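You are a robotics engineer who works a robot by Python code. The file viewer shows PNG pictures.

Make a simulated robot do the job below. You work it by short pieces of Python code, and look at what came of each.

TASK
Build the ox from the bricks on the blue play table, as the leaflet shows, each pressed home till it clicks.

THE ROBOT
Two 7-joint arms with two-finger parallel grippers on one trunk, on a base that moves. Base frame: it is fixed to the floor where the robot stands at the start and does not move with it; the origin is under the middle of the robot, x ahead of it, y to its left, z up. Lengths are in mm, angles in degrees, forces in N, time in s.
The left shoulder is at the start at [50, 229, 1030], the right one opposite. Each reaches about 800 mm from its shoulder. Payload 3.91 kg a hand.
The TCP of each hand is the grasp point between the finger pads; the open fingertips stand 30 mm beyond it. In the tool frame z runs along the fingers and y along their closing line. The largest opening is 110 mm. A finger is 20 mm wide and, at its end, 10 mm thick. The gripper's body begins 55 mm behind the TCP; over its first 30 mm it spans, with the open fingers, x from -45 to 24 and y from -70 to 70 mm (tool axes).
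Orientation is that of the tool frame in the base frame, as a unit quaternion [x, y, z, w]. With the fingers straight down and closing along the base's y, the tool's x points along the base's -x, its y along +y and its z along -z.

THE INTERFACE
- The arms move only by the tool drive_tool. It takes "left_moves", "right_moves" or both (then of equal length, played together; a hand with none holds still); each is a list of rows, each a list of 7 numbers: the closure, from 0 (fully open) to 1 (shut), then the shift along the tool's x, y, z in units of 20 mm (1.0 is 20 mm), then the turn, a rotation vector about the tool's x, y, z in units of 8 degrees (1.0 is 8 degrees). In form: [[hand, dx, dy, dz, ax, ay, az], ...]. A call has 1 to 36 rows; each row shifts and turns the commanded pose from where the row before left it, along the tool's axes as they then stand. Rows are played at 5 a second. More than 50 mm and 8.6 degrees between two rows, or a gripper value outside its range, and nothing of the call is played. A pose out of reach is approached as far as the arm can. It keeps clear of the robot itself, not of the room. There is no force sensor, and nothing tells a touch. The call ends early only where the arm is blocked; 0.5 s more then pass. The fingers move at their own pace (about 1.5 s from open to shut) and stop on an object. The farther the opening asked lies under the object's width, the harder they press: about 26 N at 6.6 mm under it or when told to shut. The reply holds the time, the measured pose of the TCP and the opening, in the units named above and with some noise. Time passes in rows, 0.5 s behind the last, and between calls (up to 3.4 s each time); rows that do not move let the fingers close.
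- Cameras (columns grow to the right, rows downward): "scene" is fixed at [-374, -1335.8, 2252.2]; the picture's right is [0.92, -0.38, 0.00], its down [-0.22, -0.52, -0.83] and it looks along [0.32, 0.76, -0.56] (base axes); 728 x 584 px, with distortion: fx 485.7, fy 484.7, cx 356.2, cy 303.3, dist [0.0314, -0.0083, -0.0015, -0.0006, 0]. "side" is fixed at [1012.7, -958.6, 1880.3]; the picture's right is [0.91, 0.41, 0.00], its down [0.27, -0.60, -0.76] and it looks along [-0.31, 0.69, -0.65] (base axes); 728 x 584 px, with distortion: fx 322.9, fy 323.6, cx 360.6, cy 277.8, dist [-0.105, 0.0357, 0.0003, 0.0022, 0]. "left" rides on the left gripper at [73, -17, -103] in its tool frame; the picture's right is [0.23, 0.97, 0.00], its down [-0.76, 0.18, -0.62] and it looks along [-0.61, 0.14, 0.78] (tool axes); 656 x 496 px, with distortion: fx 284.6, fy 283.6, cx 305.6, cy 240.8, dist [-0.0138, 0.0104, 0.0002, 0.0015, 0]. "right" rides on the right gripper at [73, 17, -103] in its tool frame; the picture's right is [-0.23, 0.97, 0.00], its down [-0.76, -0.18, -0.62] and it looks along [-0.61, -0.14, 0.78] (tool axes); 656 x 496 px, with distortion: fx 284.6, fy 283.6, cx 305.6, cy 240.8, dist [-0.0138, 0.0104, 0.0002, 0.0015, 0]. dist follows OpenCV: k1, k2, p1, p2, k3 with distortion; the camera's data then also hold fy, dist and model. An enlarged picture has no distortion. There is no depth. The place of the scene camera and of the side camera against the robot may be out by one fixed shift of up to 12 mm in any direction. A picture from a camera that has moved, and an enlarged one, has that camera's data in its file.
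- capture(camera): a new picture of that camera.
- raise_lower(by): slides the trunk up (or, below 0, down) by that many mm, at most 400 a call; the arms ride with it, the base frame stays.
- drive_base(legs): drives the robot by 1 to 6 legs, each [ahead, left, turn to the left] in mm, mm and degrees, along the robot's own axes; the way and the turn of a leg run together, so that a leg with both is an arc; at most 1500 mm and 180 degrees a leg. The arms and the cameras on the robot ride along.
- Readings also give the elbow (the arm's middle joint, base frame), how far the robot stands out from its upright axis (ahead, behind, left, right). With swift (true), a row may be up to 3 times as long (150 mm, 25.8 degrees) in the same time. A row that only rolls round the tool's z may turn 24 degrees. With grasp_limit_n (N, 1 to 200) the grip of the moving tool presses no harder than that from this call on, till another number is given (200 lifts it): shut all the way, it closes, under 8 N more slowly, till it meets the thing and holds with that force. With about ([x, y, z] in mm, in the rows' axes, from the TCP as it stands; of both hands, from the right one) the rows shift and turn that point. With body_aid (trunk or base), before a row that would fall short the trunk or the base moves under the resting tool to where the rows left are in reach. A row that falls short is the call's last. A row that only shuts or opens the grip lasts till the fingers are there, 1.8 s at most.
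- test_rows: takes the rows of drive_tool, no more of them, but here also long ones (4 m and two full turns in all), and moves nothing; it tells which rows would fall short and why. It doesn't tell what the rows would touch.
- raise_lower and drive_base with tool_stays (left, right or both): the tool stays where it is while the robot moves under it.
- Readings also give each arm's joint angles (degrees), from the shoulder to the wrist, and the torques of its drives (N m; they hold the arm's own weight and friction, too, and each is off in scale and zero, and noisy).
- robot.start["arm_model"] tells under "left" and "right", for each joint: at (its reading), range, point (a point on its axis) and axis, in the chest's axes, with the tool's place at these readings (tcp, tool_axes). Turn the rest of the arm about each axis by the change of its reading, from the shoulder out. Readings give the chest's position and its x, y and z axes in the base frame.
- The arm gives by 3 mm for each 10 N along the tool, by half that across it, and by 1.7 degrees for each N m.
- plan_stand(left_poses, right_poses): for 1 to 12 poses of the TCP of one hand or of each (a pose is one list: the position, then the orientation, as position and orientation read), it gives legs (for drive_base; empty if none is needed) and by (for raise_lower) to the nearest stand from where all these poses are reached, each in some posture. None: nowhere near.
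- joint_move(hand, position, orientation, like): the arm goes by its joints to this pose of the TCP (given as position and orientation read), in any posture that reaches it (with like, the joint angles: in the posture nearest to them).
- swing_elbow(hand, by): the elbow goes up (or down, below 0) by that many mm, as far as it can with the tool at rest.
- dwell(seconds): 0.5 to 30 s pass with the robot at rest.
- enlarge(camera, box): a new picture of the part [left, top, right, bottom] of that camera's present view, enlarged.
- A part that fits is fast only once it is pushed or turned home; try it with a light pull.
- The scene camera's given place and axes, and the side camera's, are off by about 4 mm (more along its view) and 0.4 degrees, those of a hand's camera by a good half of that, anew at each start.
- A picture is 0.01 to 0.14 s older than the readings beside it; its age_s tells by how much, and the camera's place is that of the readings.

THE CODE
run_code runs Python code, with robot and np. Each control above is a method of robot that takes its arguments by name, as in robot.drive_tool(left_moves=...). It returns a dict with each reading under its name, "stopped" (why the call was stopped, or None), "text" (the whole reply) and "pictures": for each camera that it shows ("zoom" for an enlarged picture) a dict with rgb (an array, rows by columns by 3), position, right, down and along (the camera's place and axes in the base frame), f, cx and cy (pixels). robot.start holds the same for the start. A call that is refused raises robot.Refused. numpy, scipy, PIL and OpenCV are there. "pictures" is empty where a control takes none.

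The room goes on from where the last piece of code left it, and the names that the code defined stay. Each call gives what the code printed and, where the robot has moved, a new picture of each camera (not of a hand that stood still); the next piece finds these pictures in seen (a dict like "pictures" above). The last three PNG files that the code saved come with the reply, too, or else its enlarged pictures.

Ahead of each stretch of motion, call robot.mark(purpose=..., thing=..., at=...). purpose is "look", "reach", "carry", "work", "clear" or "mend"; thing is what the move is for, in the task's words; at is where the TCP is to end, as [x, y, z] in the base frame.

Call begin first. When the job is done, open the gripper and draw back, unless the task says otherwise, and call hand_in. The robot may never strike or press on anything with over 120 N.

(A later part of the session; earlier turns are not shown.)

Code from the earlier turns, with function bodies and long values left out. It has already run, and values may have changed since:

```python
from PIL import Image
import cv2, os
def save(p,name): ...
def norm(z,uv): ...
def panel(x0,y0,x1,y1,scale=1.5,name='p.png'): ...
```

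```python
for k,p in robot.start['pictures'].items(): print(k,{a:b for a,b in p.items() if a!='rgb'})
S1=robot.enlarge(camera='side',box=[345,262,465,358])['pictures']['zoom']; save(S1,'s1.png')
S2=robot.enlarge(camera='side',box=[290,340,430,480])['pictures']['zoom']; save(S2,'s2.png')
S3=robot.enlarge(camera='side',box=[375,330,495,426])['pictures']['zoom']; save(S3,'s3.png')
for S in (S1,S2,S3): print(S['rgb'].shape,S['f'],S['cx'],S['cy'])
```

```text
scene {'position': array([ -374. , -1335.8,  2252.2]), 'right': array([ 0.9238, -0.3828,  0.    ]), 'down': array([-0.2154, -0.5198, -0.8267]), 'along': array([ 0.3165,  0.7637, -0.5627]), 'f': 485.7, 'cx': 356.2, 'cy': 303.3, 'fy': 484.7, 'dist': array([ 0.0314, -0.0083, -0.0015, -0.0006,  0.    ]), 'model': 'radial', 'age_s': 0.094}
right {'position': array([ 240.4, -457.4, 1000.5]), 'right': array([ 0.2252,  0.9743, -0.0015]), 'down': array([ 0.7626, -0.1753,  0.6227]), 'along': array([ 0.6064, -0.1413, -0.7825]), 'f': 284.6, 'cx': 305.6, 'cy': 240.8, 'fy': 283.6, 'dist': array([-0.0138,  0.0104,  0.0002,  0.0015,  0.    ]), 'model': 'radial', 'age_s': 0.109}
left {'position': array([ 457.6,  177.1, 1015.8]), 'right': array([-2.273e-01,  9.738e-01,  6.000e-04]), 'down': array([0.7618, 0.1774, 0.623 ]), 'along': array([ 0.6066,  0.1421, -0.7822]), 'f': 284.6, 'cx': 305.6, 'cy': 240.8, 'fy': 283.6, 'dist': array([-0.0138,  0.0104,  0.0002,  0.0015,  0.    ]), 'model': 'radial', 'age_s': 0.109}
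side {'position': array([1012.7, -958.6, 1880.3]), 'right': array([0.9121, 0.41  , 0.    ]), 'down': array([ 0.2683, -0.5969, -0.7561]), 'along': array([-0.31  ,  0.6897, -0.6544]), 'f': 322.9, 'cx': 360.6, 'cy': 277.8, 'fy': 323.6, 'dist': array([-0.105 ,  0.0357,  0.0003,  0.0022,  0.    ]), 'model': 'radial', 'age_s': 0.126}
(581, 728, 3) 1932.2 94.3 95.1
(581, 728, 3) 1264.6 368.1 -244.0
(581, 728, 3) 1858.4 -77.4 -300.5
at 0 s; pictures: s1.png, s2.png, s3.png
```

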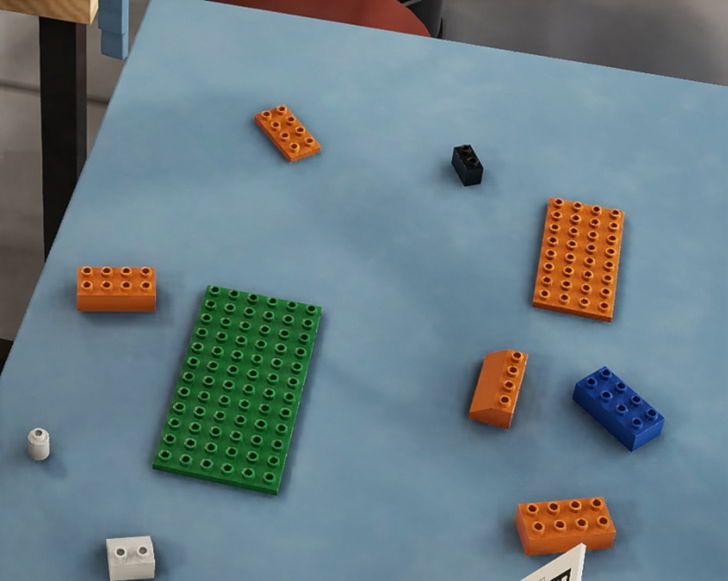

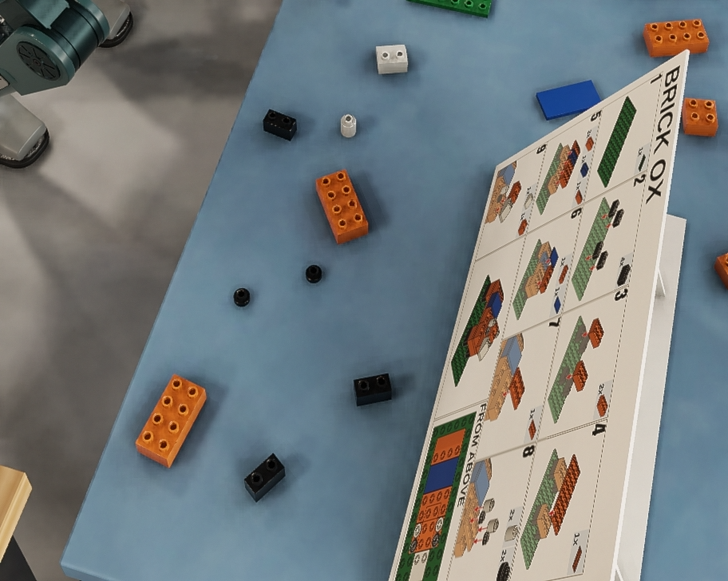

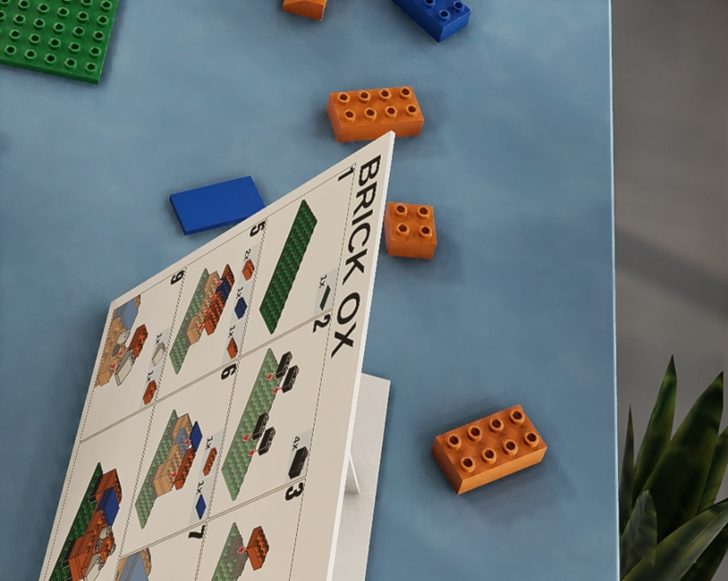

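```python
from scipy.spatial.transform import Rotation as Rot
from scipy.optimize import least_squares
np.set_printoptions(precision=2,suppress=True,linewidth=150)
def Kof(p): return np.array([[p['f'],0,p['cx']],[0,p.get('fy',p['f']),p['cy']],[0,0,1.]])
def Rof(p):
    R=np.array([p['right'],p['down'],p['along']],float).T
    u,s,vt=np.linalg.svd(R); return u@vt
def ray(p,uv):
    uv=np.asarray(uv,float).reshape(-1,1,2)
    n=cv2.undistortPoints(uv,Kof(p),np.asarray(p.get('dist',np.zeros(5)),float)).reshape(-1,2)
    d=np.c_[n,np.ones(len(n))]@Rof(p).T
    return d/np.linalg.norm(d,axis=1,keepdims=True)
def onz(p,uv,z):
    d=ray(p,uv); o=np.asarray(p['position'],float)
    return o+d*((z-o[2])/d[:,2])[:,None]
def proj(p,P):
    P=np.asarray(P,float).reshape(-1,3); c=(P-p['position'])@Rof(p)
    uv,_=cv2.projectPoints(c,np.zeros(3),np.zeros(3),Kof(p),np.asarray(p.get('dist',np.zeros(5)),float))
    return uv.reshape(-1,2)
def tri(obs):
    A=np.zeros((3,3));b=np.zeros(3);L=[]
    for p,uv in obs:
        d=ray(p,uv)[0];M=np.eye(3)-np.outer(d,d);A+=M;b+=M@p['position'];L.append((M,p['position']))
    X=np.linalg.solve(A,b); return X,[round(float(np.linalg.norm(M@(X-o))),1) for M,o in L]
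T1=robot.enlarge(camera='scene',box=[400,310,560,440])['pictures']['zoom']
T2=robot.enlarge(camera='scene',box=[460,390,620,520])['pictures']['zoom']
L0=robot.start['pictures']['left']
# green plate top corners
for a,b in [((183,265),(208,287)),((252,234),(322,307)),((379,341),(277,489)),((308,375),(153,463))]:
    print(tri([(T1,a),(S1,b)]))
print(tri([(T1,(84,149)),(S1,(288,129))]), tri([(T1,(84,149)),(L0,(363,205))]), tri([(L0,(363,205)),(S1,(288,129))]))
print(tri([(T1,(147,291)),(S1,(117,279))]), tri([(T1,(147,291)),(L0,(147,118))]), tri([(L0,(147,118)),(S1,(117,279))]))
```

```text
(array([642.74,  97.29, 707.07]), [2.4, 2.4])
(array([737.  , 113.5 , 706.86]), [1.3, 1.3])
(array([767.28, -76.88, 707.86]), [1.5, 1.5])
(array([673.04, -92.52, 709.34]), [2.4, 2.4])
(array([637.41, 306.64, 709.8 ]), [1.7, 1.7]) (array([615.  , 280.06, 735.5 ]), [5.4, 5.4]) (array([632.86, 298.86, 704.64]), [8.9, 8.9])
(array([576.41,  59.75, 724.86]), [3.0, 3.0]) (array([565.63,  49.89, 739.49]), [2.5, 2.5]) (array([573.19,  48.66, 728.54]), [6.6, 6.6])
at 0 s; pictures: 022_zoom.png, 023_zoom.png
```

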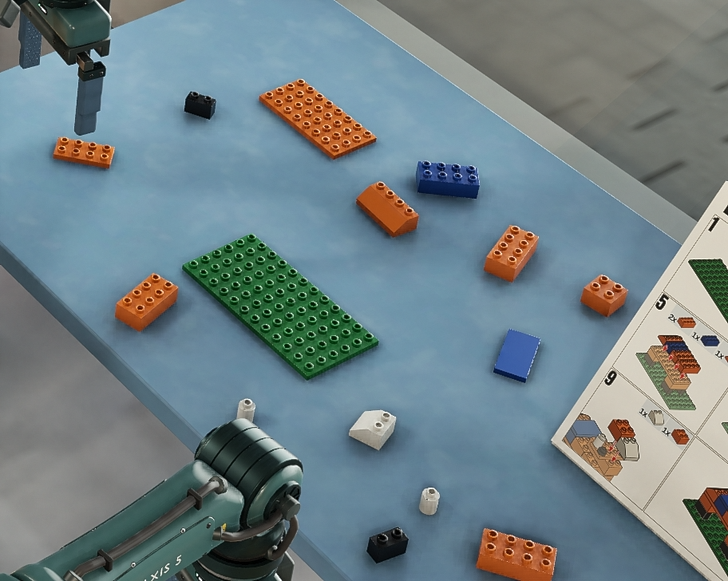

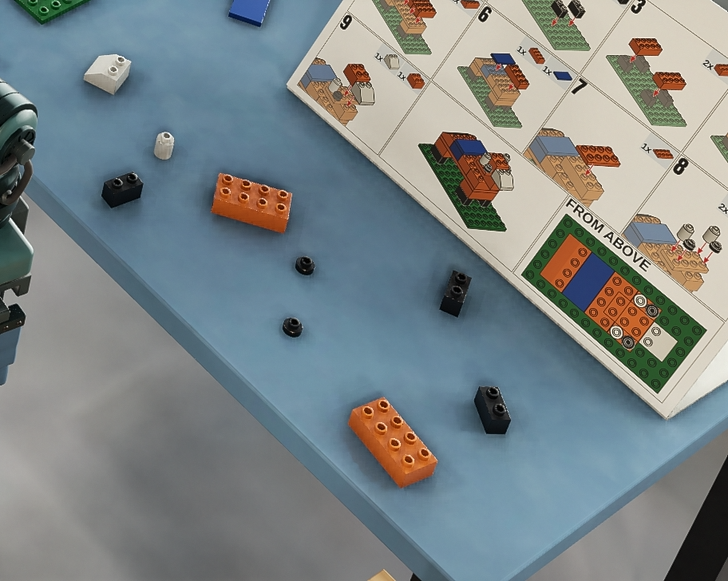

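```python
def ortho(p,x0,x1,y0,y1,z,s=1.0):
    # image: up = +x, left = +y
    xs=np.arange(x1,x0,-1/s); ys=np.arange(y1,y0,-1/s)
    X,Y=np.meshgrid(xs,ys,indexing='ij')
    P=np.c_[X.ravel(),Y.ravel(),np.full(X.size,z)]
    c=(P-p['position'])@Rof(p); n=c[:,:2]/c[:,2:]
    d=np.asarray(p.get('dist',np.zeros(5)),float); r2=(n**2).sum(1)
    k=1+d[0]*r2+d[1]*r2*r2
    u=n[:,0]*k+2*d[2]*n[:,0]*n[:,1]+d[3]*(r2+2*n[:,0]**2); v=n[:,1]*k+d[2]*(r2+2*n[:,1]**2)+2*d[3]*n[:,0]*n[:,1]
    u=u*p['f']+p['cx']; v=v*p.get('fy',p['f'])+p['cy']
    u[c[:,2]<=0]=-1
    return cv2.remap(np.asarray(p['rgb']).astype(np.uint8),u.reshape(X.shape).astype(np.float32),v.reshape(X.shape).astype(np.float32),cv2.INTER_CUBIC)
def grid(im,x0,x1,y0,y1,s,step=100):
    im=im.copy()
    for x in range(int(np.ceil(x0/step)*step),int(x1),step):
        r=int((x1-x)*s); cv2.line(im,(0,r),(im.shape[1],r),(255,255,0),1); cv2.putText(im,str(x),(2,r-2),0,0.45,(255,255,0),1)
    for y in range(int(np.ceil(y0/step)*step),int(y1),step):
        c=int((y1-y)*s); cv2.line(im,(c,0),(c,im.shape[0]),(255,255,0),1); cv2.putText(im,str(y),(c+2,12),0,0.45,(255,255,0),1)
    return im
SA=robot.enlarge(camera='side',box=[250,250,600,545])['pictures']['zoom']
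TA=robot.enlarge(camera='scene',box=[360,290,690,545])['pictures']['zoom']
a=(400,1250,-800,550)
Image.fromarray(grid(ortho(SA,*a,705,0.9),*a,0.9)).save('o1.png')
Image.fromarray(grid(ortho(TA,*a,705,0.9),*a,0.9)).save('o2.png')
RB=robot.enlarge(camera='side',box=[130,140,430,400])['pictures']['zoom']; save(RB,'o3.png')
```

```text
at 0 s; pictures: o1.png, o2.png, o3.png
```

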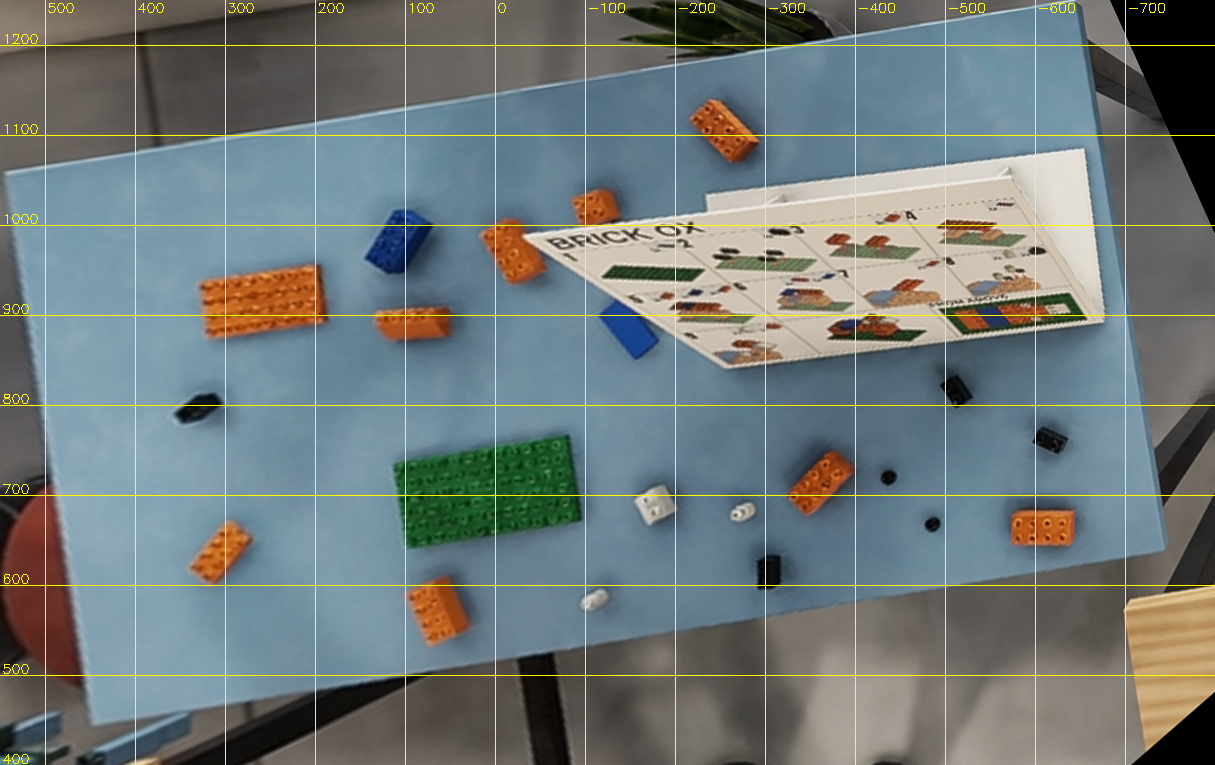

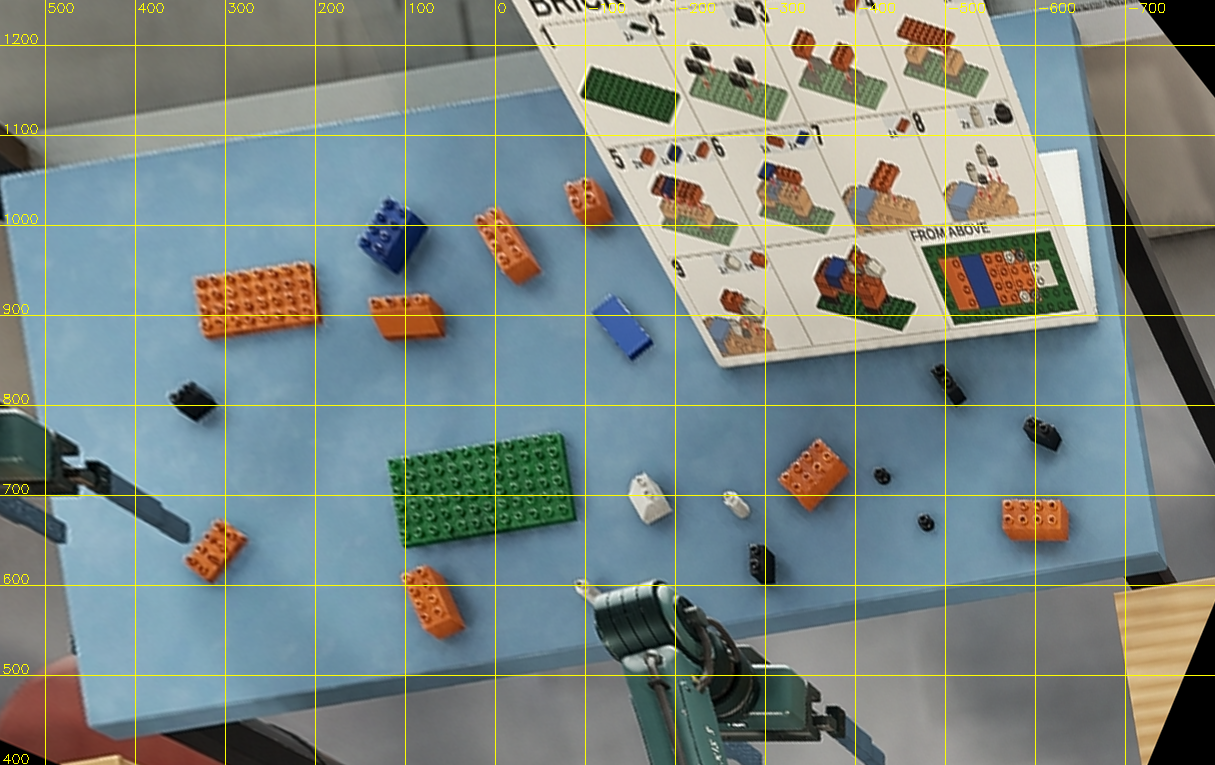

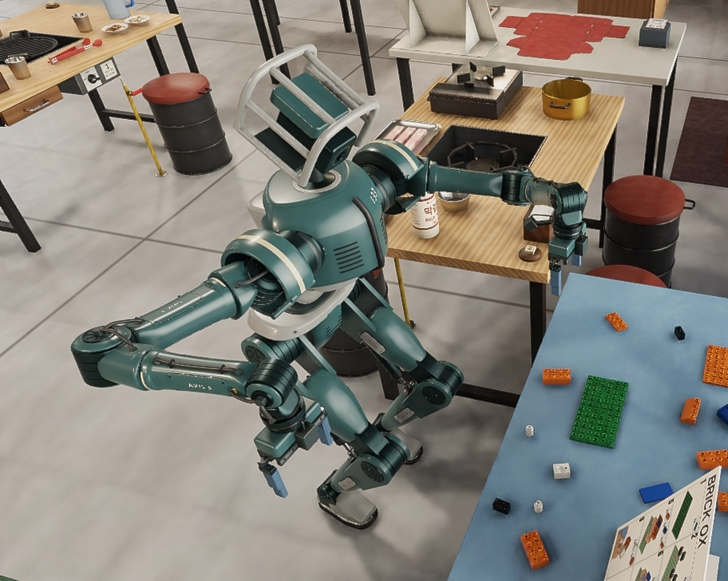

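```python
zl=robot.enlarge(camera='scene',box=[515,345,665,490])['pictures']['zoom']
print('leaf TL',tri([(zl,(252,22)),(S3,(392,132))]))
print('leaf BL',tri([(zl,(97,258)),(S3,(111,302))]))
def Rtool(yaw,tilt=0.):
    # fingers down; yaw about base z; tilt>0: fingers point away (along -tool x), hand leans to camera side
    R0=np.diag([-1.,1,-1])
    return Rot.from_euler('z',yaw,degrees=True).as_matrix()@Rot.from_euler('y',-tilt,degrees=True).as_matrix()@R0
def pose(p,R): return [float(v) for v in p]+[float(v) for v in Rot.from_matrix(R).as_quat()]
print(Rtool(0,30))
for hand in ('left','right'):
  for nm,p,R in [('far',(1100,-250,738),Rtool(-45,0)),('far30',(1090,-240,735),Rtool(-45,30)),('blue',(985,108,738),Rtool(45,0)),('2x2',(1020,-110,738),Rtool(10,0)),('plate',(705,10,750),Rtool(10,0))]:
    try:
        r=robot.plan_stand(**{hand+'_poses':[pose(p,R)]}); print(hand,nm,r['text'])
    except Exception as e: print(hand,nm,e)
RS=robot.enlarge(camera='scene',box=[230,330,480,570])['pictures']['zoom']; save(RS,'r1.png')
RB=robot.enlarge(camera='side',box=[200,230,370,390])['pictures']['zoom']; save(RB,'r2.png')
```

```text
leaf TL (array([ 993.56, -233.15,  964.35]), [2.9, 2.9])
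leaf BL (array([ 842.01, -254.92,  705.76]), [1.4, 1.4])
[[-0.87  0.    0.5 ]
 [ 0.    1.    0.  ]
 [-0.5   0.   -0.87]]
left far legs: [[375.0, -375.0, 0.0], [0.0, 0.0, -30.0]]
by: -200.0
left far30 legs: [[375.0, -375.0, 0.0], [0.0, 0.0, -30.0]]
by: -200.0
left blue legs: [[300.0, 0.0, 0.0], [0.0, 0.0, -60.0]]
by: -100.0
left 2x2 legs: [[300.0, -150.0, 0.0], [0.0, 0.0, -60.0]]
by: -100.0
left plate legs: [[225.0, -75.0, 0.0]]
by: 0.0
right far legs: [[375.0, -375.0, 0.0], [0.0, 0.0, 90.0]]
by: -100.0
right far30 legs: [[300.0, -75.0, 0.0], [0.0, 0.0, 60.0]]
by: -100.0
right blue legs: [[300.0, 0.0, 0.0], [0.0, 0.0, 60.0]]
by: -100.0
right 2x2 legs: [[300.0, 0.0, 0.0], [0.0, 0.0, 60.0]]
by: -100.0
right plate legs: [[300.0, 0.0, 0.0]]
by: 0.0
at 0 s; pictures: scene, side, r1.png, r2.png
```

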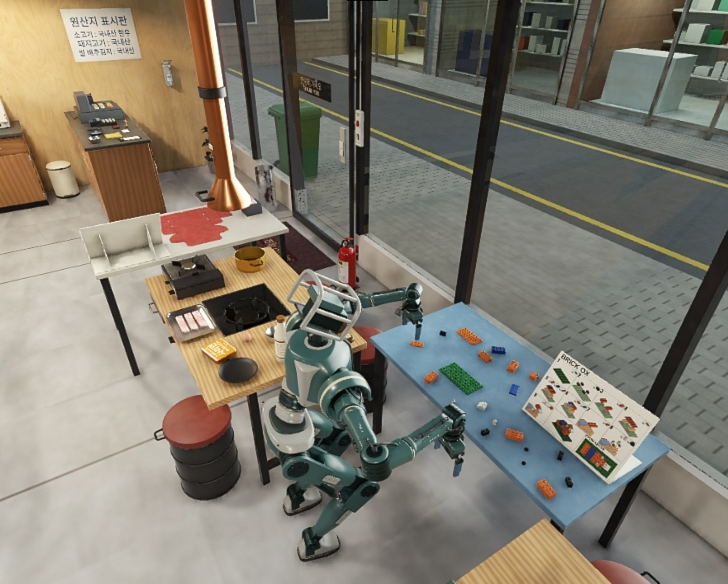

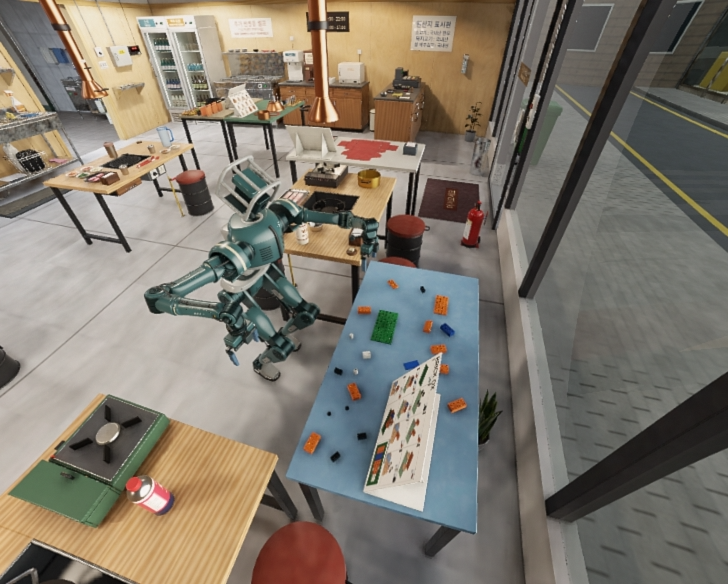

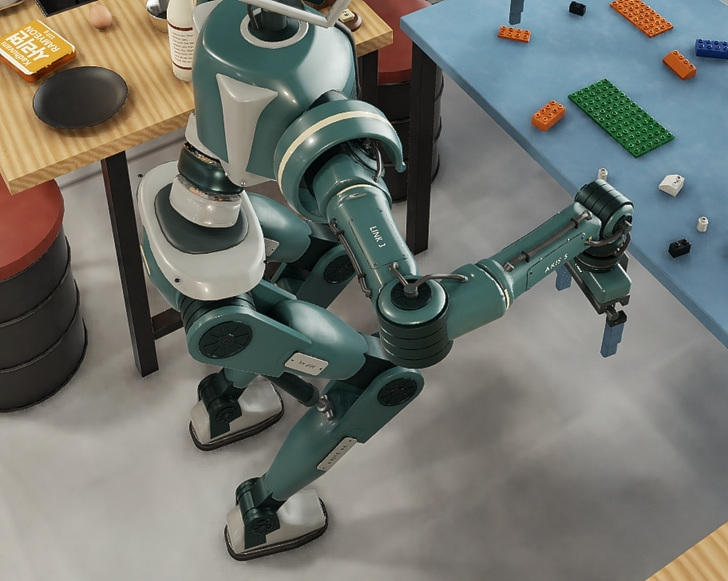

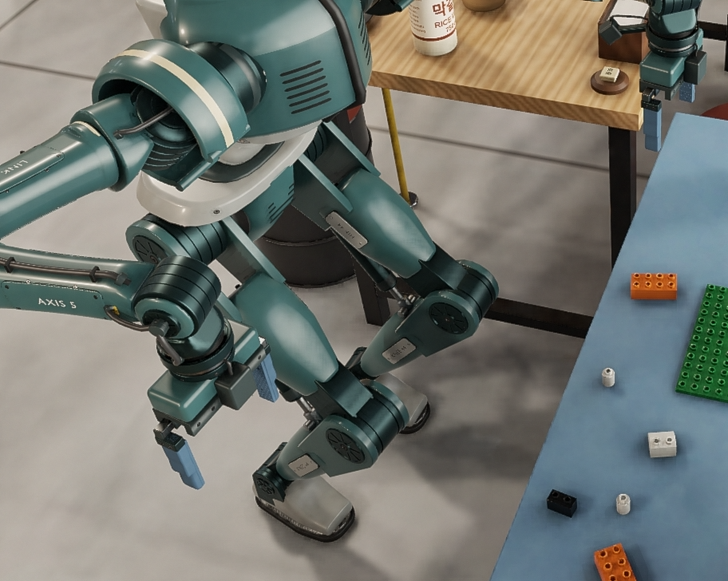

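```python
print('knee',tri([(RS,(398,391)),(RB,(345,445))]))
print('hip',tri([(RS,(226,341)),(RB,(146,247))]))
print('toe',onz(RS,(327,520),10),onz(RB,(353,525),10))
print('wood corner L',tri([(RS,(392,33)),(RB,(640,118))]))
print('blue corner',tri([(RS,(402,17)),(RB,(677,113))]))
st=robot.start['pictures']
print('wood R corner',tri([(st['scene'],(546,519)),(st['side'],(277,455))]))
print('blue R corner',tri([(st['scene'],(564,526)),(st['side'],(288,473))]))
AM=robot.start['arm_model']
def fk(hand,q,full=False):
    m=AM[hand]; R=np.eye(3); t=np.zeros(3); pts=[];axs=[]
    for i in range(7):
        a=np.array(m['axis'][i]);a=a/np.linalg.norm(a);p=np.array(m['point'][i])
        pts.append(R@p+t);axs.append(R@a)
        Ri=Rot.from_rotvec(a*np.radians(q[i]-m['at'][i])).as_matrix()
        t=R@(p-Ri@p)+t; R=R@Ri
    P=R@np.array(m['tcp'])+t; Rt=R@np.array(m['tool_axes']).T
    return (P,Rt,np.array(pts),np.array(axs)) if full else (P,Rt)
def ik(hand,P,R,q0=None,margin=3):
    m=AM[hand]; rg=np.array(m['range']); lo=rg[:,0]+margin; hi=rg[:,1]-margin
    q0=np.clip(np.array(m['at'] if q0 is None else q0,float),lo+.1,hi-.1)
    def f(q):
        p,r=fk(hand,q); return np.r_[p-P,Rot.from_matrix(r@R.T).as_rotvec()*300,(q-q0)*0.003]
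    s=least_squares(f,q0,bounds=(lo,hi),max_nfev=60)
    return s.x,np.linalg.norm(s.fun[:6])
def tochest(P,R,base):
    Rb=Rot.from_euler('z',base[2],degrees=True).as_matrix()
    return Rb.T@(np.array(P,float)-np.array([base[0],base[1],1030+base[3]])),Rb.T@R
for h in ('left','right'):
    P,R,pts,ax=fk(h,AM[h]['at'],True); print(np.linalg.norm(pts[3]-pts[1]),np.linalg.norm(pts[5]-pts[3]))
    for e in (2,10,20,30,45):
        q=list(AM[h]['at']);q[3]=e;P,R,pts,ax=fk(h,q,True);print(e,np.linalg.norm(pts[5]-pts[1]))
Z=robot.enlarge(camera='right',box=[0,0,656,496])['pictures']['zoom']
```

```text
knee (array([ 163.61, -185.51,  413.71]), [2.2, 2.2])
hip (array([-132.28, -180.52,  709.5 ]), [5.1, 5.1])
toe [[  38.67 -138.12   10.  ]] [[  49.18 -117.24   10.  ]]
wood corner L (array([401.49, 398.23, 713.87]), [1.0, 1.0])
blue corner (array([447.2 , 449.6 , 703.56]), [1.8, 1.8])
wood R corner (array([ 581.46, -701.42,  722.33]), [1.0, 1.0])
blue R corner (array([ 638.69, -730.35,  692.83]), [0.8, 0.8])
310.6125721859951 300.65119324559487
2 610.5542168628939
10 611.1209548572812
20 607.6446941607843
30 599.5451506275765
45 578.8716571341002
310.62728469984734 300.70307613990246
2 610.6276709379706
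10 611.1843997459165
20 607.6951903511782
30 599.5823043807893
45 578.8882809911609
at 0 s; pictures: 041_zoom.png
```

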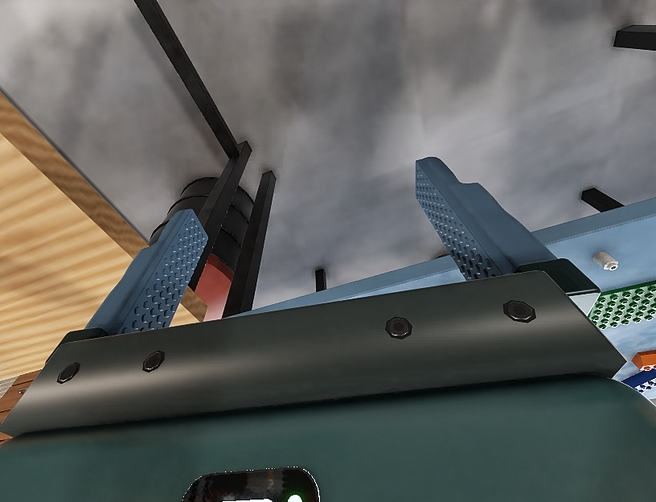

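```python
Za=robot.enlarge(camera='left',box=[95,70,215,160])['pictures']['zoom']; save(Za,'a.png')
Zb=robot.enlarge(camera='left',box=[320,165,440,255])['pictures']['zoom']; save(Zb,'b.png')
Zc=robot.enlarge(camera='left',box=[20,130,230,290])['pictures']['zoom']; save(Zc,'c.png')
for Z in (Za,Zb,Zc): print(Z['rgb'].shape,{a:b for a,b in Z.items() if a!='rgb'})
r=robot.capture(camera='left'); print(r['text']); print(r.keys())
```

```text
(502, 656, 3) {'position': array([ 457.6,  177.1, 1015.8]), 'right': array([-0.23,  0.97,  0.  ]), 'down': array([0.76, 0.18, 0.62]), 'along': array([ 0.61,  0.14, -0.78]), 'f': 1537.1, 'cx': 1147.1, 'cy': 936.5, 'age_s': 0.109}
(502, 656, 3) {'position': array([ 457.6,  177.1, 1015.8]), 'right': array([-0.23,  0.97,  0.  ]), 'down': array([0.76, 0.18, 0.62]), 'along': array([ 0.61,  0.14, -0.78]), 'f': 1553.4, 'cx': -78.5, 'cy': 419.9, 'age_s': 0.109}
(502, 656, 3) {'position': array([ 457.6,  177.1, 1015.8]), 'right': array([-0.23,  0.97,  0.  ]), 'down': array([0.76, 0.18, 0.62]), 'along': array([ 0.61,  0.14, -0.78]), 'f': 880.4, 'cx': 890.4, 'cy': 347.1, 'age_s': 0.109}
taken
dict_keys(['stopped', 'text', 'taken', 'pictures'])
at 0 s; pictures: a.png, b.png, c.png
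```

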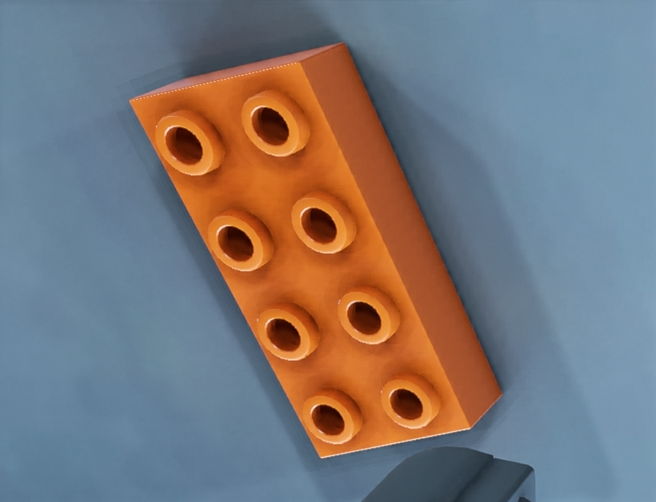

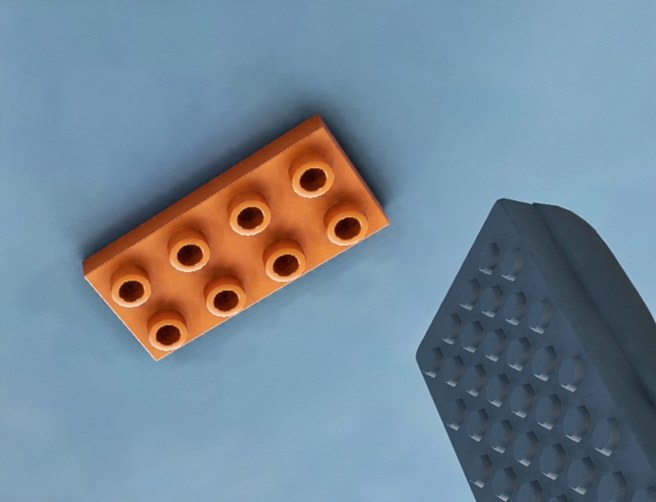

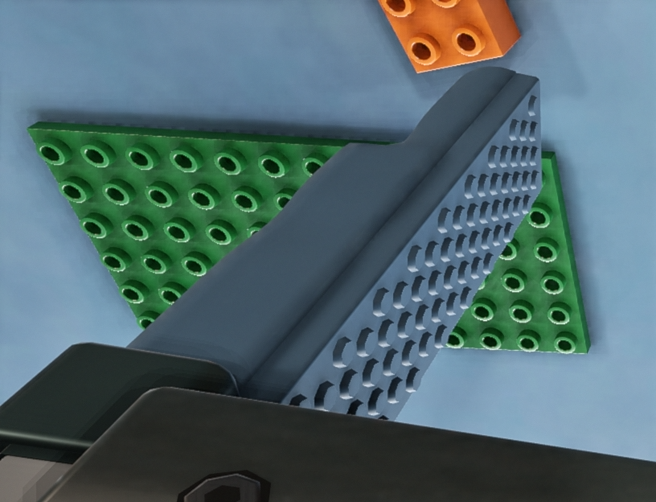

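```python
lib=r'''
import numpy as np, cv2
from scipy.spatial.transform import Rotation as Rot
from scipy.optimize import least_squares
from scipy import ndimage as ndi
PIT=16.; BH=19.2; PH=6.4
DIM=dict(gap=0.15,sr=4.7,si=2.9,sh=4.4,lip=3.4)
def boxplanes(lo,hi):
    return np.array([[1,0,0,hi[0]],[-1,0,0,-lo[0]],[0,1,0,hi[1]],[0,-1,0,-lo[1]],[0,0,1,hi[2]],[0,0,-1,-lo[2]]],float)
def cylplanes(c,r,z0,z1,n=12):
    a=np.arange(n)*2*np.pi/n; r=r*0.975
    pl=np.c_[np.cos(a),np.sin(a),np.zeros(n),r+np.cos(a)*c[0]+np.sin(a)*c[1]]
    return np.vstack([pl,[0,0,1,z1],[0,0,-1,-z0]])
class Part:
    """local frame: origin bottom centre, x along nx studs, y along ny. slope falls to +x"""
    def __init__(s,nx,ny,h,kind='box',D=None):
        D=D or DIM; s.nx,s.ny,s.h,s.kind=nx,ny,h,kind
        a=nx*8-D['gap']; b=ny*8-D['gap']; s.segs=[]; s.circ=[]; s.cyl=[]; s.sol=[]; s.studs=[]
        if kind in('box','tile'):
            prof=[(-a,0),(a,0),(a,h),(-a,h)]; s.sol.append(boxplanes((-a,-b,0),(a,b,h)))
        if kind=='slope':
            prof=[(-a,0),(a,0),(a,D['lip']),(0,h),(-a,h)]
            n=np.array([h-D['lip'],0,a]);n=n/np.linalg.norm(n)
            s.sol.append(np.vstack([boxplanes((-a,-b,0),(a,b,h)),np.r_[n,n[2]*h]]))
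        if kind=='round':
            s.circ+=[((0,0,0),a,'base'),((0,0,h),a,'top')]; s.cyl.append(((0,0),a,0,h)); s.sol.append(cylplanes((0,0),a,0,h,24))
        else:
            for i,(x,z) in enumerate(prof):
                x2,z2=prof[(i+1)%len(prof)]
                s.segs+=[((x,-b,z),(x,b,z)),((x,-b,z),(x2,-b,z2)),((x,b,z),(x2,b,z2))]
        if kind!='tile':
            for i in range(nx if kind!='slope' else 1):
                for j in range(ny):
                    c=((i-(nx-1)/2)*PIT,(j-(ny-1)/2)*PIT); s.studs.append(c)
                    s.circ+=[((c[0],c[1],h+D['sh']),D['sr'],'so'),((c[0],c[1],h+D['sh']),D['si'],'si'),((c[0],c[1],h),D['sr'],'sb')]
                    s.sol.append(cylplanes(c,D['sr'],h,h+D['sh']))
    def samples(s,cam,step=1.5,nc=16):
        P=[];T=[];K=[]
        for a,b in s.segs:
            a=np.array(a,float);b=np.array(b,float);L=np.linalg.norm(b-a);n=max(2,int(L/step))
            t=(np.arange(n)+.5)/n; t=t[(t*L>0.7)&((1-t)*L>0.7)]
            P.append(a+np.outer(t,b-a));T.append(np.tile((b-a)/L,(len(t),1)));K+=['e0' if max(a[2],b[2])==0 else 'e']*len(t)
        for c,r,k in s.circ:
            n=nc if r<6 else nc*3; an=(np.arange(n)+.5)*2*np.pi/n
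            P.append(np.array(c)+r*np.c_[np.cos(an),np.sin(an),0*an]);T.append(np.c_[-np.sin(an),np.cos(an),0*an]);K+=[k]*n
        for c,r,z0,z1 in s.cyl:
            d=cam[:2]-np.array(c);a0=np.arctan2(d[1],d[0]);da=np.arccos(min(1,r/np.linalg.norm(d)))
            zs=np.arange(z0+.7,z1-.5,step/2)
            for an in(a0+da,a0-da):
                P.append(np.c_[np.full(len(zs),c[0]+r*np.cos(an)),np.full(len(zs),c[1]+r*np.sin(an)),zs]);T.append(np.tile([0,0,1.],(len(zs),1)));K+=['e']*len(zs)
        return np.vstack(P),np.vstack(T),np.array(K)
def SE(p,R=None):
    T=np.eye(4);T[:3,3]=p
    if R is not None:T[:3,:3]=R
    return T
def Rz(a): return Rot.from_euler('z',a,degrees=True).as_matrix()
def XY(x,y,z,yaw): return SE((x,y,z),Rz(yaw))
def app(T,P): return np.asarray(P,float)@T[:3,:3].T+T[:3,3]
inv=np.linalg.inv
def yawof(T): return np.degrees(np.arctan2(T[1,0],T[0,0]))
def occluded(P,cam,solids,eps=0.35):
    """solids: list of (T, [planes])"""
    occ=np.zeros(len(P),bool)
    for T,sols in solids:
        Ti=inv(T);Pl=app(Ti,P);c=app(Ti,cam[None])[0]
        d=c-Pl;L=np.linalg.norm(d,axis=1);d=d/L[:,None]
        for pl in sols:
            nd=d@pl[:,:3].T; num=pl[:,3]-0.05-Pl@pl[:,:3].T
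            with np.errstate(divide='ignore',invalid='ignore'): t=num/nd
            t0=np.where(nd<0,t,-1e9).max(1);t1=np.where(nd>=0,t,1e9).min(1)
            occ|=(np.minimum(t1,L)-np.maximum(t0,0))>eps
    return occ
def projc(p,C):
    n=C[:,:2]/C[:,2:]; d=p.get('dist')
    if d is not None:
        r2=(n**2).sum(1);k=1+d[0]*r2+d[1]*r2*r2
        n=np.c_[n[:,0]*k+2*d[2]*n[:,0]*n[:,1]+d[3]*(r2+2*n[:,0]**2),n[:,1]*k+d[2]*(r2+2*n[:,1]**2)+2*d[3]*n[:,0]*n[:,1]]
    return n*np.array([p['f'],p.get('fy',p['f'])])+np.array([p['cx'],p['cy']])
def feat(p):
    if '_f' not in p:
        im=np.asarray(p['rgb']).astype(np.float32)
        p['_f']=cv2.GaussianBlur(np.sqrt(im+8)*16,(0,0),0.7)
    return p['_f']
def search(p,uv,nrm,w,thr=2.5):
    F=feat(p); ts=np.arange(-w-1,w+1.01,0.5)
    pts=uv[:,None,:]+ts[None,:,None]*nrm[:,None,:]; tg=np.c_[-nrm[:,1],nrm[:,0]]
    v=0
    for o in(-1,0,1):
        q=(pts+o*tg[:,None,:]).astype(np.float32); v=v+cv2.remap(F,q[...,0],q[...,1],cv2.INTER_LINEAR,borderMode=cv2.BORDER_REPLICATE)/3
    g=np.linalg.norm(v[:,2:]-v[:,:-2],axis=2); tt=ts[1:-1]
    pk=np.zeros_like(g,bool); pk[:,1:-1]=(g[:,1:-1]>=g[:,2:])&(g[:,1:-1]>=g[:,:-2])
    sc=np.where(pk,g*np.exp(-0.5*(tt/(w*0.8))**2),0); i=sc.argmax(1); ar=np.arange(len(i)); i=np.clip(i,1,g.shape[1]-2)
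    a,b,c=g[ar,i-1],g[ar,i],g[ar,i+1]; off=tt[i]+0.5*np.clip(0.5*(a-c)/np.minimum(a-2*b+c,-1e-6),-.5,.5)
    return off,(sc.max(1)>0)&(b>thr),b
def visible(p,Tc,items,occl,step=1.5,kinds=None):
    """items: list of (Part,T). returns model points, tangents in the frame of the Ts"""
    cam=Tc[:3,3];Ps=[];Ts=[];Ks=[]
    for part,T in items:
        P,Tg,K=part.samples(app(inv(T),cam[None])[0],step); Ps.append(app(T,P));Ts.append(Tg@T[:3,:3].T);Ks.append(K)
    P=np.vstack(Ps);Tg=np.vstack(Ts);K=np.concatenate(Ks)
    C=app(inv(Tc),P);uv=projc(p,C);h,w=p['rgb'].shape[:2]
    m=(C[:,2]>10)&(uv[:,0]>4)&(uv[:,0]<w-5)&(uv[:,1]>4)&(uv[:,1]<h-5)
    if kinds: m&=np.isin(K,kinds)
    P,Tg,K=P[m],Tg[m],K[m]
    if len(P)==0: return P,Tg,K
    m=~occluded(P,cam,[(T,q.sol) for q,T in items]+list(occl))
    return P[m],Tg[m],K[m]
def match(p,Tc,P,Tg,wmm,wmin=2.0):
    Ti=inv(Tc);C=app(Ti,P);uv=projc(p,C);t=projc(p,app(Ti,P+Tg*.1))-uv;t/=np.linalg.norm(t,axis=1,keepdims=True)+1e-9
    n=np.c_[-t[:,1],t[:,0]];sc=p['f']/np.median(C[:,2])
    off,ok,g=search(p,uv,n,max(wmin,wmm*sc))
    return uv+off[:,None]*n,n,ok,g,sc
def delta(x,c):
    R=Rot.from_rotvec(np.radians(x[3:6])).as_matrix(); return SE(c+x[:3]-R@c,R)
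def fit(views,items,T0,free=(0,1,5),ws=(2.5,1.5,0.8,0.5,0.35),step=1.5,kinds=None,prior=None):
    """views: list of (pic,Tcam,occluders). items: (Part,T local). T0: pose of the group"""
    T=T0.copy();free=list(free)
    for it,w in enumerate(ws):
        M=[]
        for p,Tc,oc in views:
            P,Tg,K=visible(p,Tc,[(q,T@t) for q,t in items],oc,step,kinds)
            if len(P)<5: continue
            uv,n,ok,g,sc=match(p,Tc,P,Tg,w)
            M.append((p,inv(Tc),P[ok],uv[ok],n[ok],np.sqrt(np.minimum(g[ok],15)/15),sc,K[ok],len(P)))
        c=T[:3,3].copy()
        def res(y):
            x=np.zeros(6);x[free]=y;D=delta(x,c)
            return np.concatenate([((projc(p,app(Ti@D,P))-uv)*n).sum(1)*g/sc for p,Ti,P,uv,n,g,sc,K,_ in M])
        s=least_squares(res,np.zeros(len(free)),loss='cauchy',f_scale=max(0.08,w/4,0.4/M[0][6]))
        x=np.zeros(6);x[free]=s.x;T=delta(x,c)@T
    r=s.fun; info=dict(n=len(r),of=sum(m[8] for m in M),med=round(float(np.median(abs(r))),3),inl=round(float((abs(r)<0.15).sum()/sum(m[8] for m in M)),2))
    fit.last=(M,x,c); return T,info
def score(views,items,T,step=2.):
    tot=0
def coarse(view,items,T0,rx=6,ryaw=6,dx=0.75,dyaw=2,step=2.):
    p,Tc,oc=view; F=feat(p)
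    P,Tg,K=visible(p,Tc,[(q,T0@t) for q,t in items],oc,step)
    if len(P)>500: i=np.random.RandomState(0).choice(len(P),500,replace=False);P,Tg=P[i],Tg[i]
    Ti=inv(Tc);sc=p['f']/np.median(app(Ti,P)[:,2]);G=cv2.GaussianBlur(F,(0,0),max(0.5,0.3*dx*sc))
    gx=cv2.Sobel(G,cv2.CV_32F,1,0);gy=cv2.Sobel(G,cv2.CV_32F,0,1);best=(-1,None);c=T0[:3,3]
    g=np.arange(-rx,rx+1e-6,dx);S=np.array([(a,b,0) for a in g for b in g])
    for ya in np.arange(-ryaw,ryaw+1e-6,dyaw):
        D=delta(np.array([0,0,0,0,0,ya]),c);Q=app(D,P);uv=projc(p,app(Ti,Q));t=projc(p,app(Ti,Q+Tg@D[:3,:3].T*.1))-uv;t/=np.linalg.norm(t,axis=1,keepdims=True)+1e-9
        U=projc(p,app(Ti,(Q[None]+S[:,None]).reshape(-1,3))).reshape(len(S),-1,2).astype(np.float32)
        v=np.linalg.norm(-cv2.remap(gx,U[...,0],U[...,1],1)*t[None,:,1:2]+cv2.remap(gy,U[...,0],U[...,1],1)*t[None,:,0:1],axis=2)
        v=np.sqrt(v).mean(1);i=v.argmax()
        if v[i]>best[0]:best=(v[i],SE(S[i])@D@T0)
    return best[1]
def overlay(view,items,T,up=1,col=(255,255,0),im=None,step=1.0):
    p,Tc,oc=view
    if im is None: im=cv2.resize(np.asarray(p['rgb']).astype(np.uint8),None,fx=up,fy=up,interpolation=cv2.INTER_CUBIC)
    P,Tg,K=visible(p,Tc,[(q,T@t) for q,t in items],oc,step)
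    if len(P):
      for u in (projc(p,app(inv(Tc),P))+.5)*up-.5: cv2.circle(im,(int(round(u[0]*8)),int(round(u[1]*8))),6,col,-1,cv2.LINE_AA,3)
    return im
'''
open('lib.py','w').write(lib); exec(lib)
def camT(p): return SE(p['position'],Rof(p))
I4=np.eye(4)
B24=Part(2,4,BH); P24=Part(2,4,PH); BASE=Part(12,6,PH)
# PnP init from hand picked corners
def pnp(p,P,uv):
    ok,rv,tv=cv2.solvePnP(np.array(P,float),np.array(uv,float),Kof(p),None,flags=cv2.SOLVEPNP_SQPNP)
    return camT(p)@SE(tv.ravel(),cv2.Rodrigues(rv)[0])
print(onz(Za,[(131,101),(300,62),(471,429),(322,457)],720))
print(onz(Zb,[(84,275),(322,123),(389,224),(157,360)],707))
for i in range(3): print(robot.capture(camera='left')['pictures']['left']['position'])
```

```text
[[548.03  19.32 720.  ]
 [535.24  48.18 720.  ]
 [593.82  73.88 720.  ]
 [606.26  45.08 720.  ]]
[[645.68 260.67 707.  ]
 [595.49 300.21 707.  ]
 [616.24 325.22 707.  ]
 [665.51 285.46 707.  ]]
[ 457.6  177.1 1015.8]
[ 457.6  177.1 1015.8]
[ 457.6  177.1 1015.8]
at 0 s; pictures: none, as the robot has not moved
```

```python
def fingers(Tt,gap):
    g=gap/2
    return [(Tt,[boxplanes((-11,g-.3,-60),(11,g+12,31)),boxplanes((-11,-g-12,-60),(11,-g+.3,31)),
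                 boxplanes((-13,g,-60),(13,g+20,8)),boxplanes((-13,-g-20,-60),(13,-g,8)),
                 boxplanes((-45,-75,-85),(25.5,75,-53))])]
def Tread(r,h): return SE(r[h+'_position'],Rot.from_quat(r[h+'_orientation']).as_matrix())
TL0=Tread(robot.start,'left')
oc=fingers(TL0,110)
va=(Za,camT(Za),oc); vb=(Zb,camT(Zb),oc); vc=(Zc,camT(Zc),oc)
Ta,i=fit([va],[(B24,I4)],XY(570.8,46.6,701,23.8-90),free=(0,1,2,5),kinds=['e','e0']); print(Ta[:3,3],yawof(Ta),i)
Tb,i=fit([vb],[(P24,I4)],XY(630.7,293,701,-38.5-90),free=(0,1,2,5),kinds=['e','e0']); print(Tb[:3,3],yawof(Tb),i)
Image.fromarray(overlay(va,[(B24,I4)],Ta,2)).save('a.png')
Image.fromarray(overlay(vb,[(P24,I4)],Tb,2)).save('b.png')
```

```text
[570.16  47.05 702.49] -66.24963304575138 {'n': 218, 'of': 218, 'med': 0.035, 'inl': 0.78}
[630.31 292.42 701.95] -128.78950806832242 {'n': 199, 'of': 201, 'med': 0.049, 'inl': 0.93}
at 0 s; pictures: a.png, b.png
```

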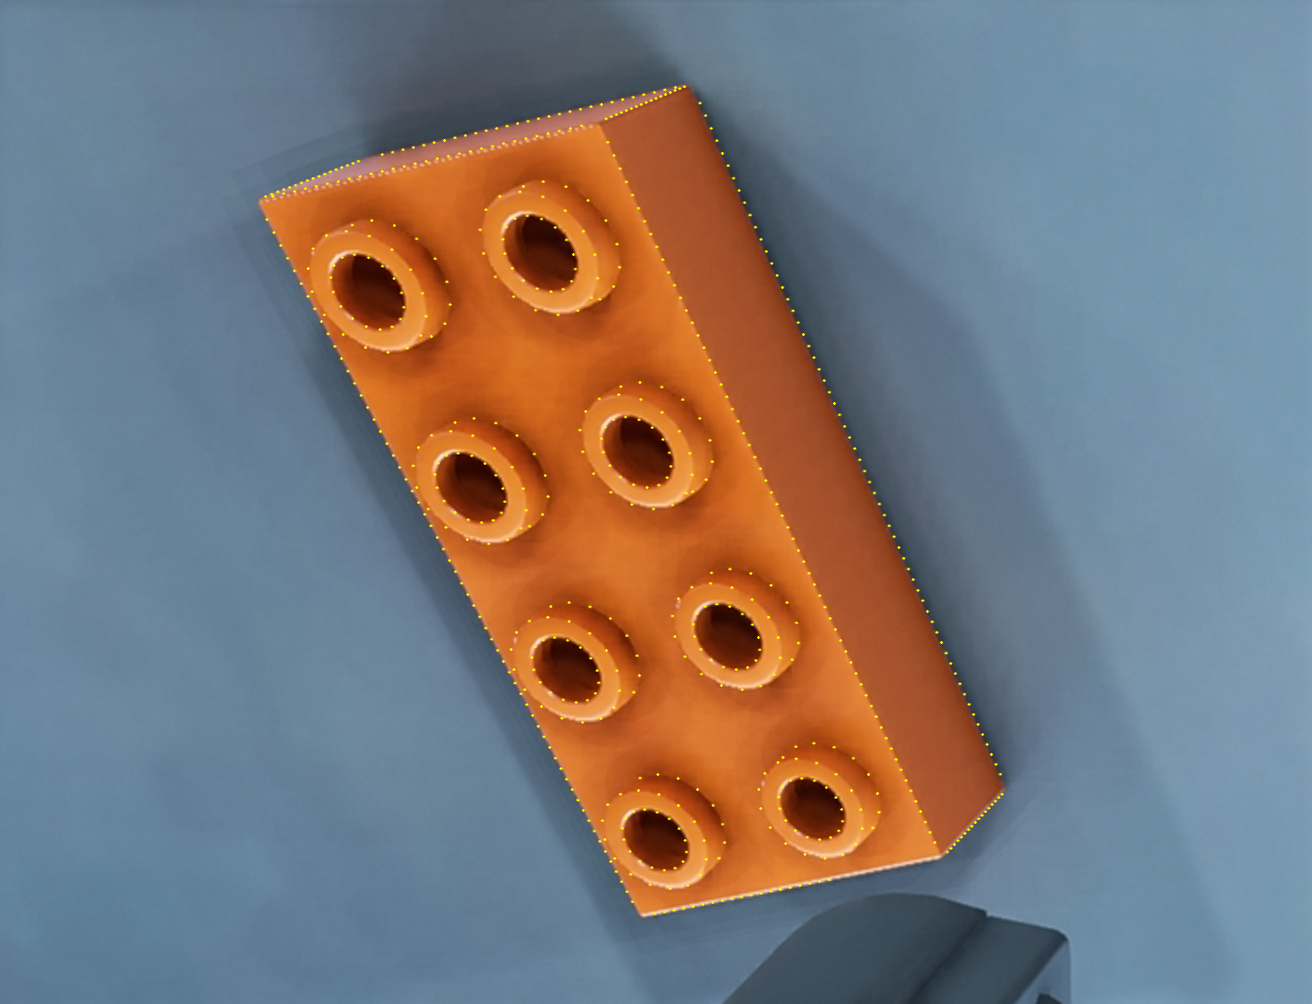

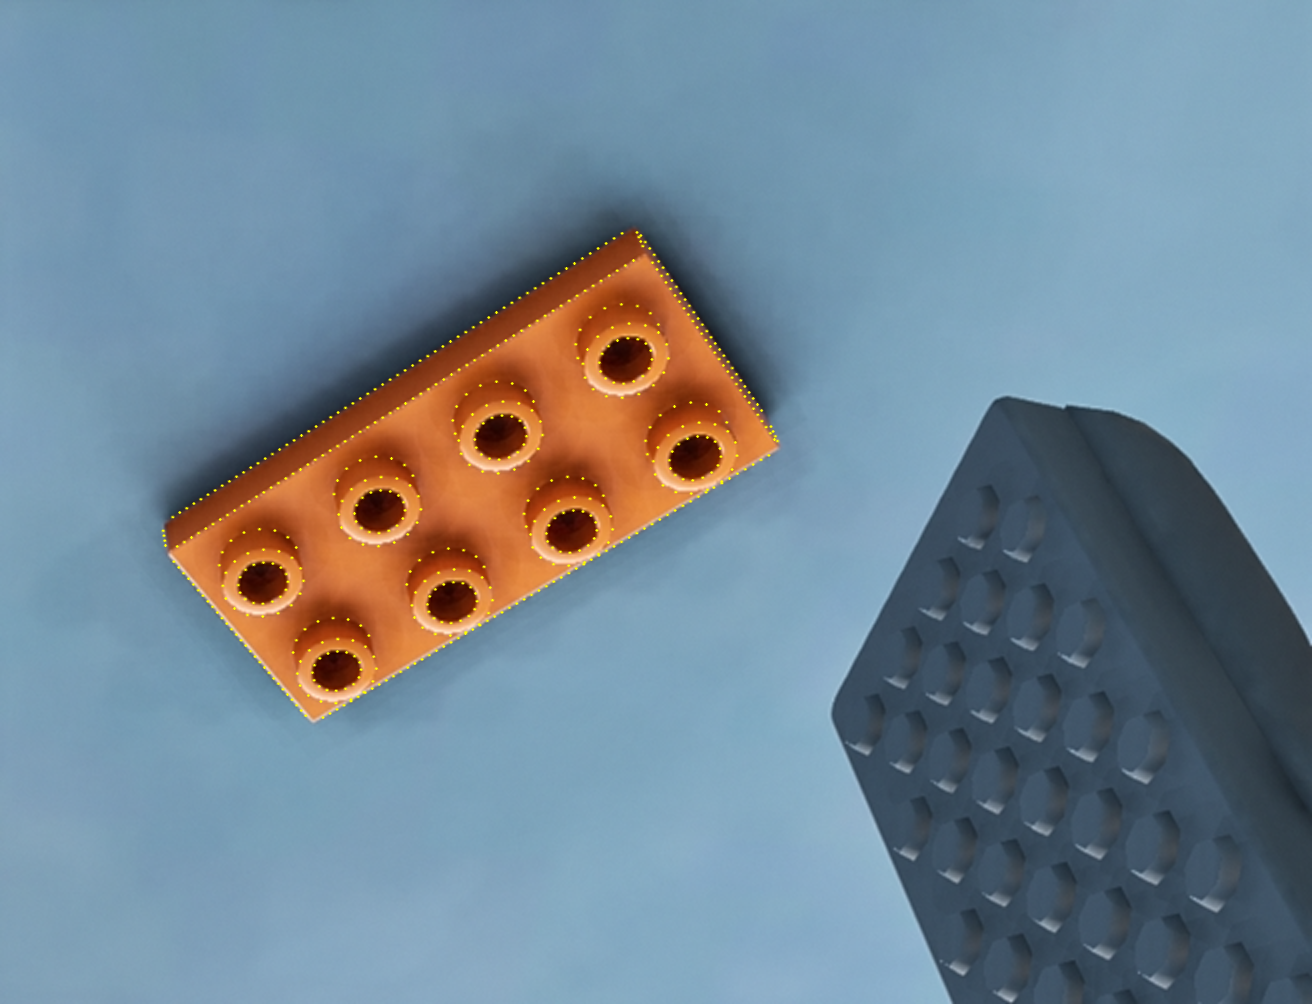

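```python
def cost(D):
    tot=[]
    for v,(nx,ny,h),T in ((va,(2,4,BH),Ta),(vb,(2,4,PH),Tb)):
        T2,i=fit([v],[(Part(nx,ny,h,D=D),I4)],T,free=(0,1,2,5),ws=(0.6,0.5))
        M,x,c=fit.last; p,Ti,P,uv,n,g,sc,K,_=M[0]
        r=((projc(p,app(Ti@delta(x,c),P))-uv)*n).sum(1)/sc
        tot.append((np.log(1+(r/0.1)**2).mean(),T2[2,3]))
    return round(sum(t[0] for t in tot),3),[round(t[1],2) for t in tot]
for k,vals in dict(sh=[4.2,4.4,4.5,4.6,4.8],sr=[4.6,4.7,4.8],si=[2.7,2.8,2.9,3.0],gap=[0,0.1,0.15,0.2,0.3]).items():
    res=[(cost({**DIM,k:v}),v) for v in vals]; print(k,res); DIM[k]=min(res)[1]
print(DIM)
BASE=Part(12,6,PH)
T0=coarse(vc,[(BASE,I4)],XY(700,0,702,-81),rx=7,ryaw=2,dyaw=1)
TB,i=fit([vc],[(BASE,I4)],T0,free=(0,1,2,5)); print(TB[:3,3],yawof(TB),i)
Image.fromarray(overlay(vc,[(BASE,I4)],TB,2)).save('c.png')
```

```text
sh [((np.float64(0.943), [np.float64(702.81), np.float64(701.96)]), 4.2), ((np.float64(1.129), [np.float64(702.66), np.float64(701.83)]), 4.4), ((np.float64(1.337), [np.float64(702.55), np.float64(701.72)]), 4.5), ((np.float64(1.572), [np.float64(702.45), np.float64(701.6)]), 4.6), ((np.float64(2.073), [np.float64(702.23), np.float64(701.16)]), 4.8)]
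sr [((np.float64(1.007), [np.float64(702.88), np.float64(702.08)]), 4.6), ((np.float64(0.943), [np.float64(702.81), np.float64(701.96)]), 4.7), ((np.float64(1.32), [np.float64(702.68), np.float64(701.89)]), 4.8)]
si [((np.float64(1.544), [np.float64(702.68), np.float64(701.91)]), 2.7), ((np.float64(1.135), [np.float64(702.76), np.float64(701.98)]), 2.8), ((np.float64(0.943), [np.float64(702.81), np.float64(701.96)]), 2.9), ((np.float64(1.161), [np.float64(702.65), np.float64(701.83)]), 3.0)]
gap [((np.float64(1.401), [np.float64(701.62), np.float64(700.82)]), 0), ((np.float64(1.038), [np.float64(702.43), np.float64(701.58)]), 0.1), ((np.float64(0.943), [np.float64(702.81), np.float64(701.96)]), 0.15), ((np.float64(0.91), [np.float64(703.18), np.float64(702.34)]), 0.2), ((np.float64(1.058), [np.float64(703.86), np.float64(703.02)]), 0.3)]
{'gap': 0.2, 'sr': 4.7, 'si': 2.9, 'sh': 4.2, 'lip': 3.4}
[697.93  -0.74 703.39] -80.56436271682881 {'n': 1135, 'of': 1145, 'med': 0.094, 'inl': 0.67}
at 0 s; pictures: c.png
```

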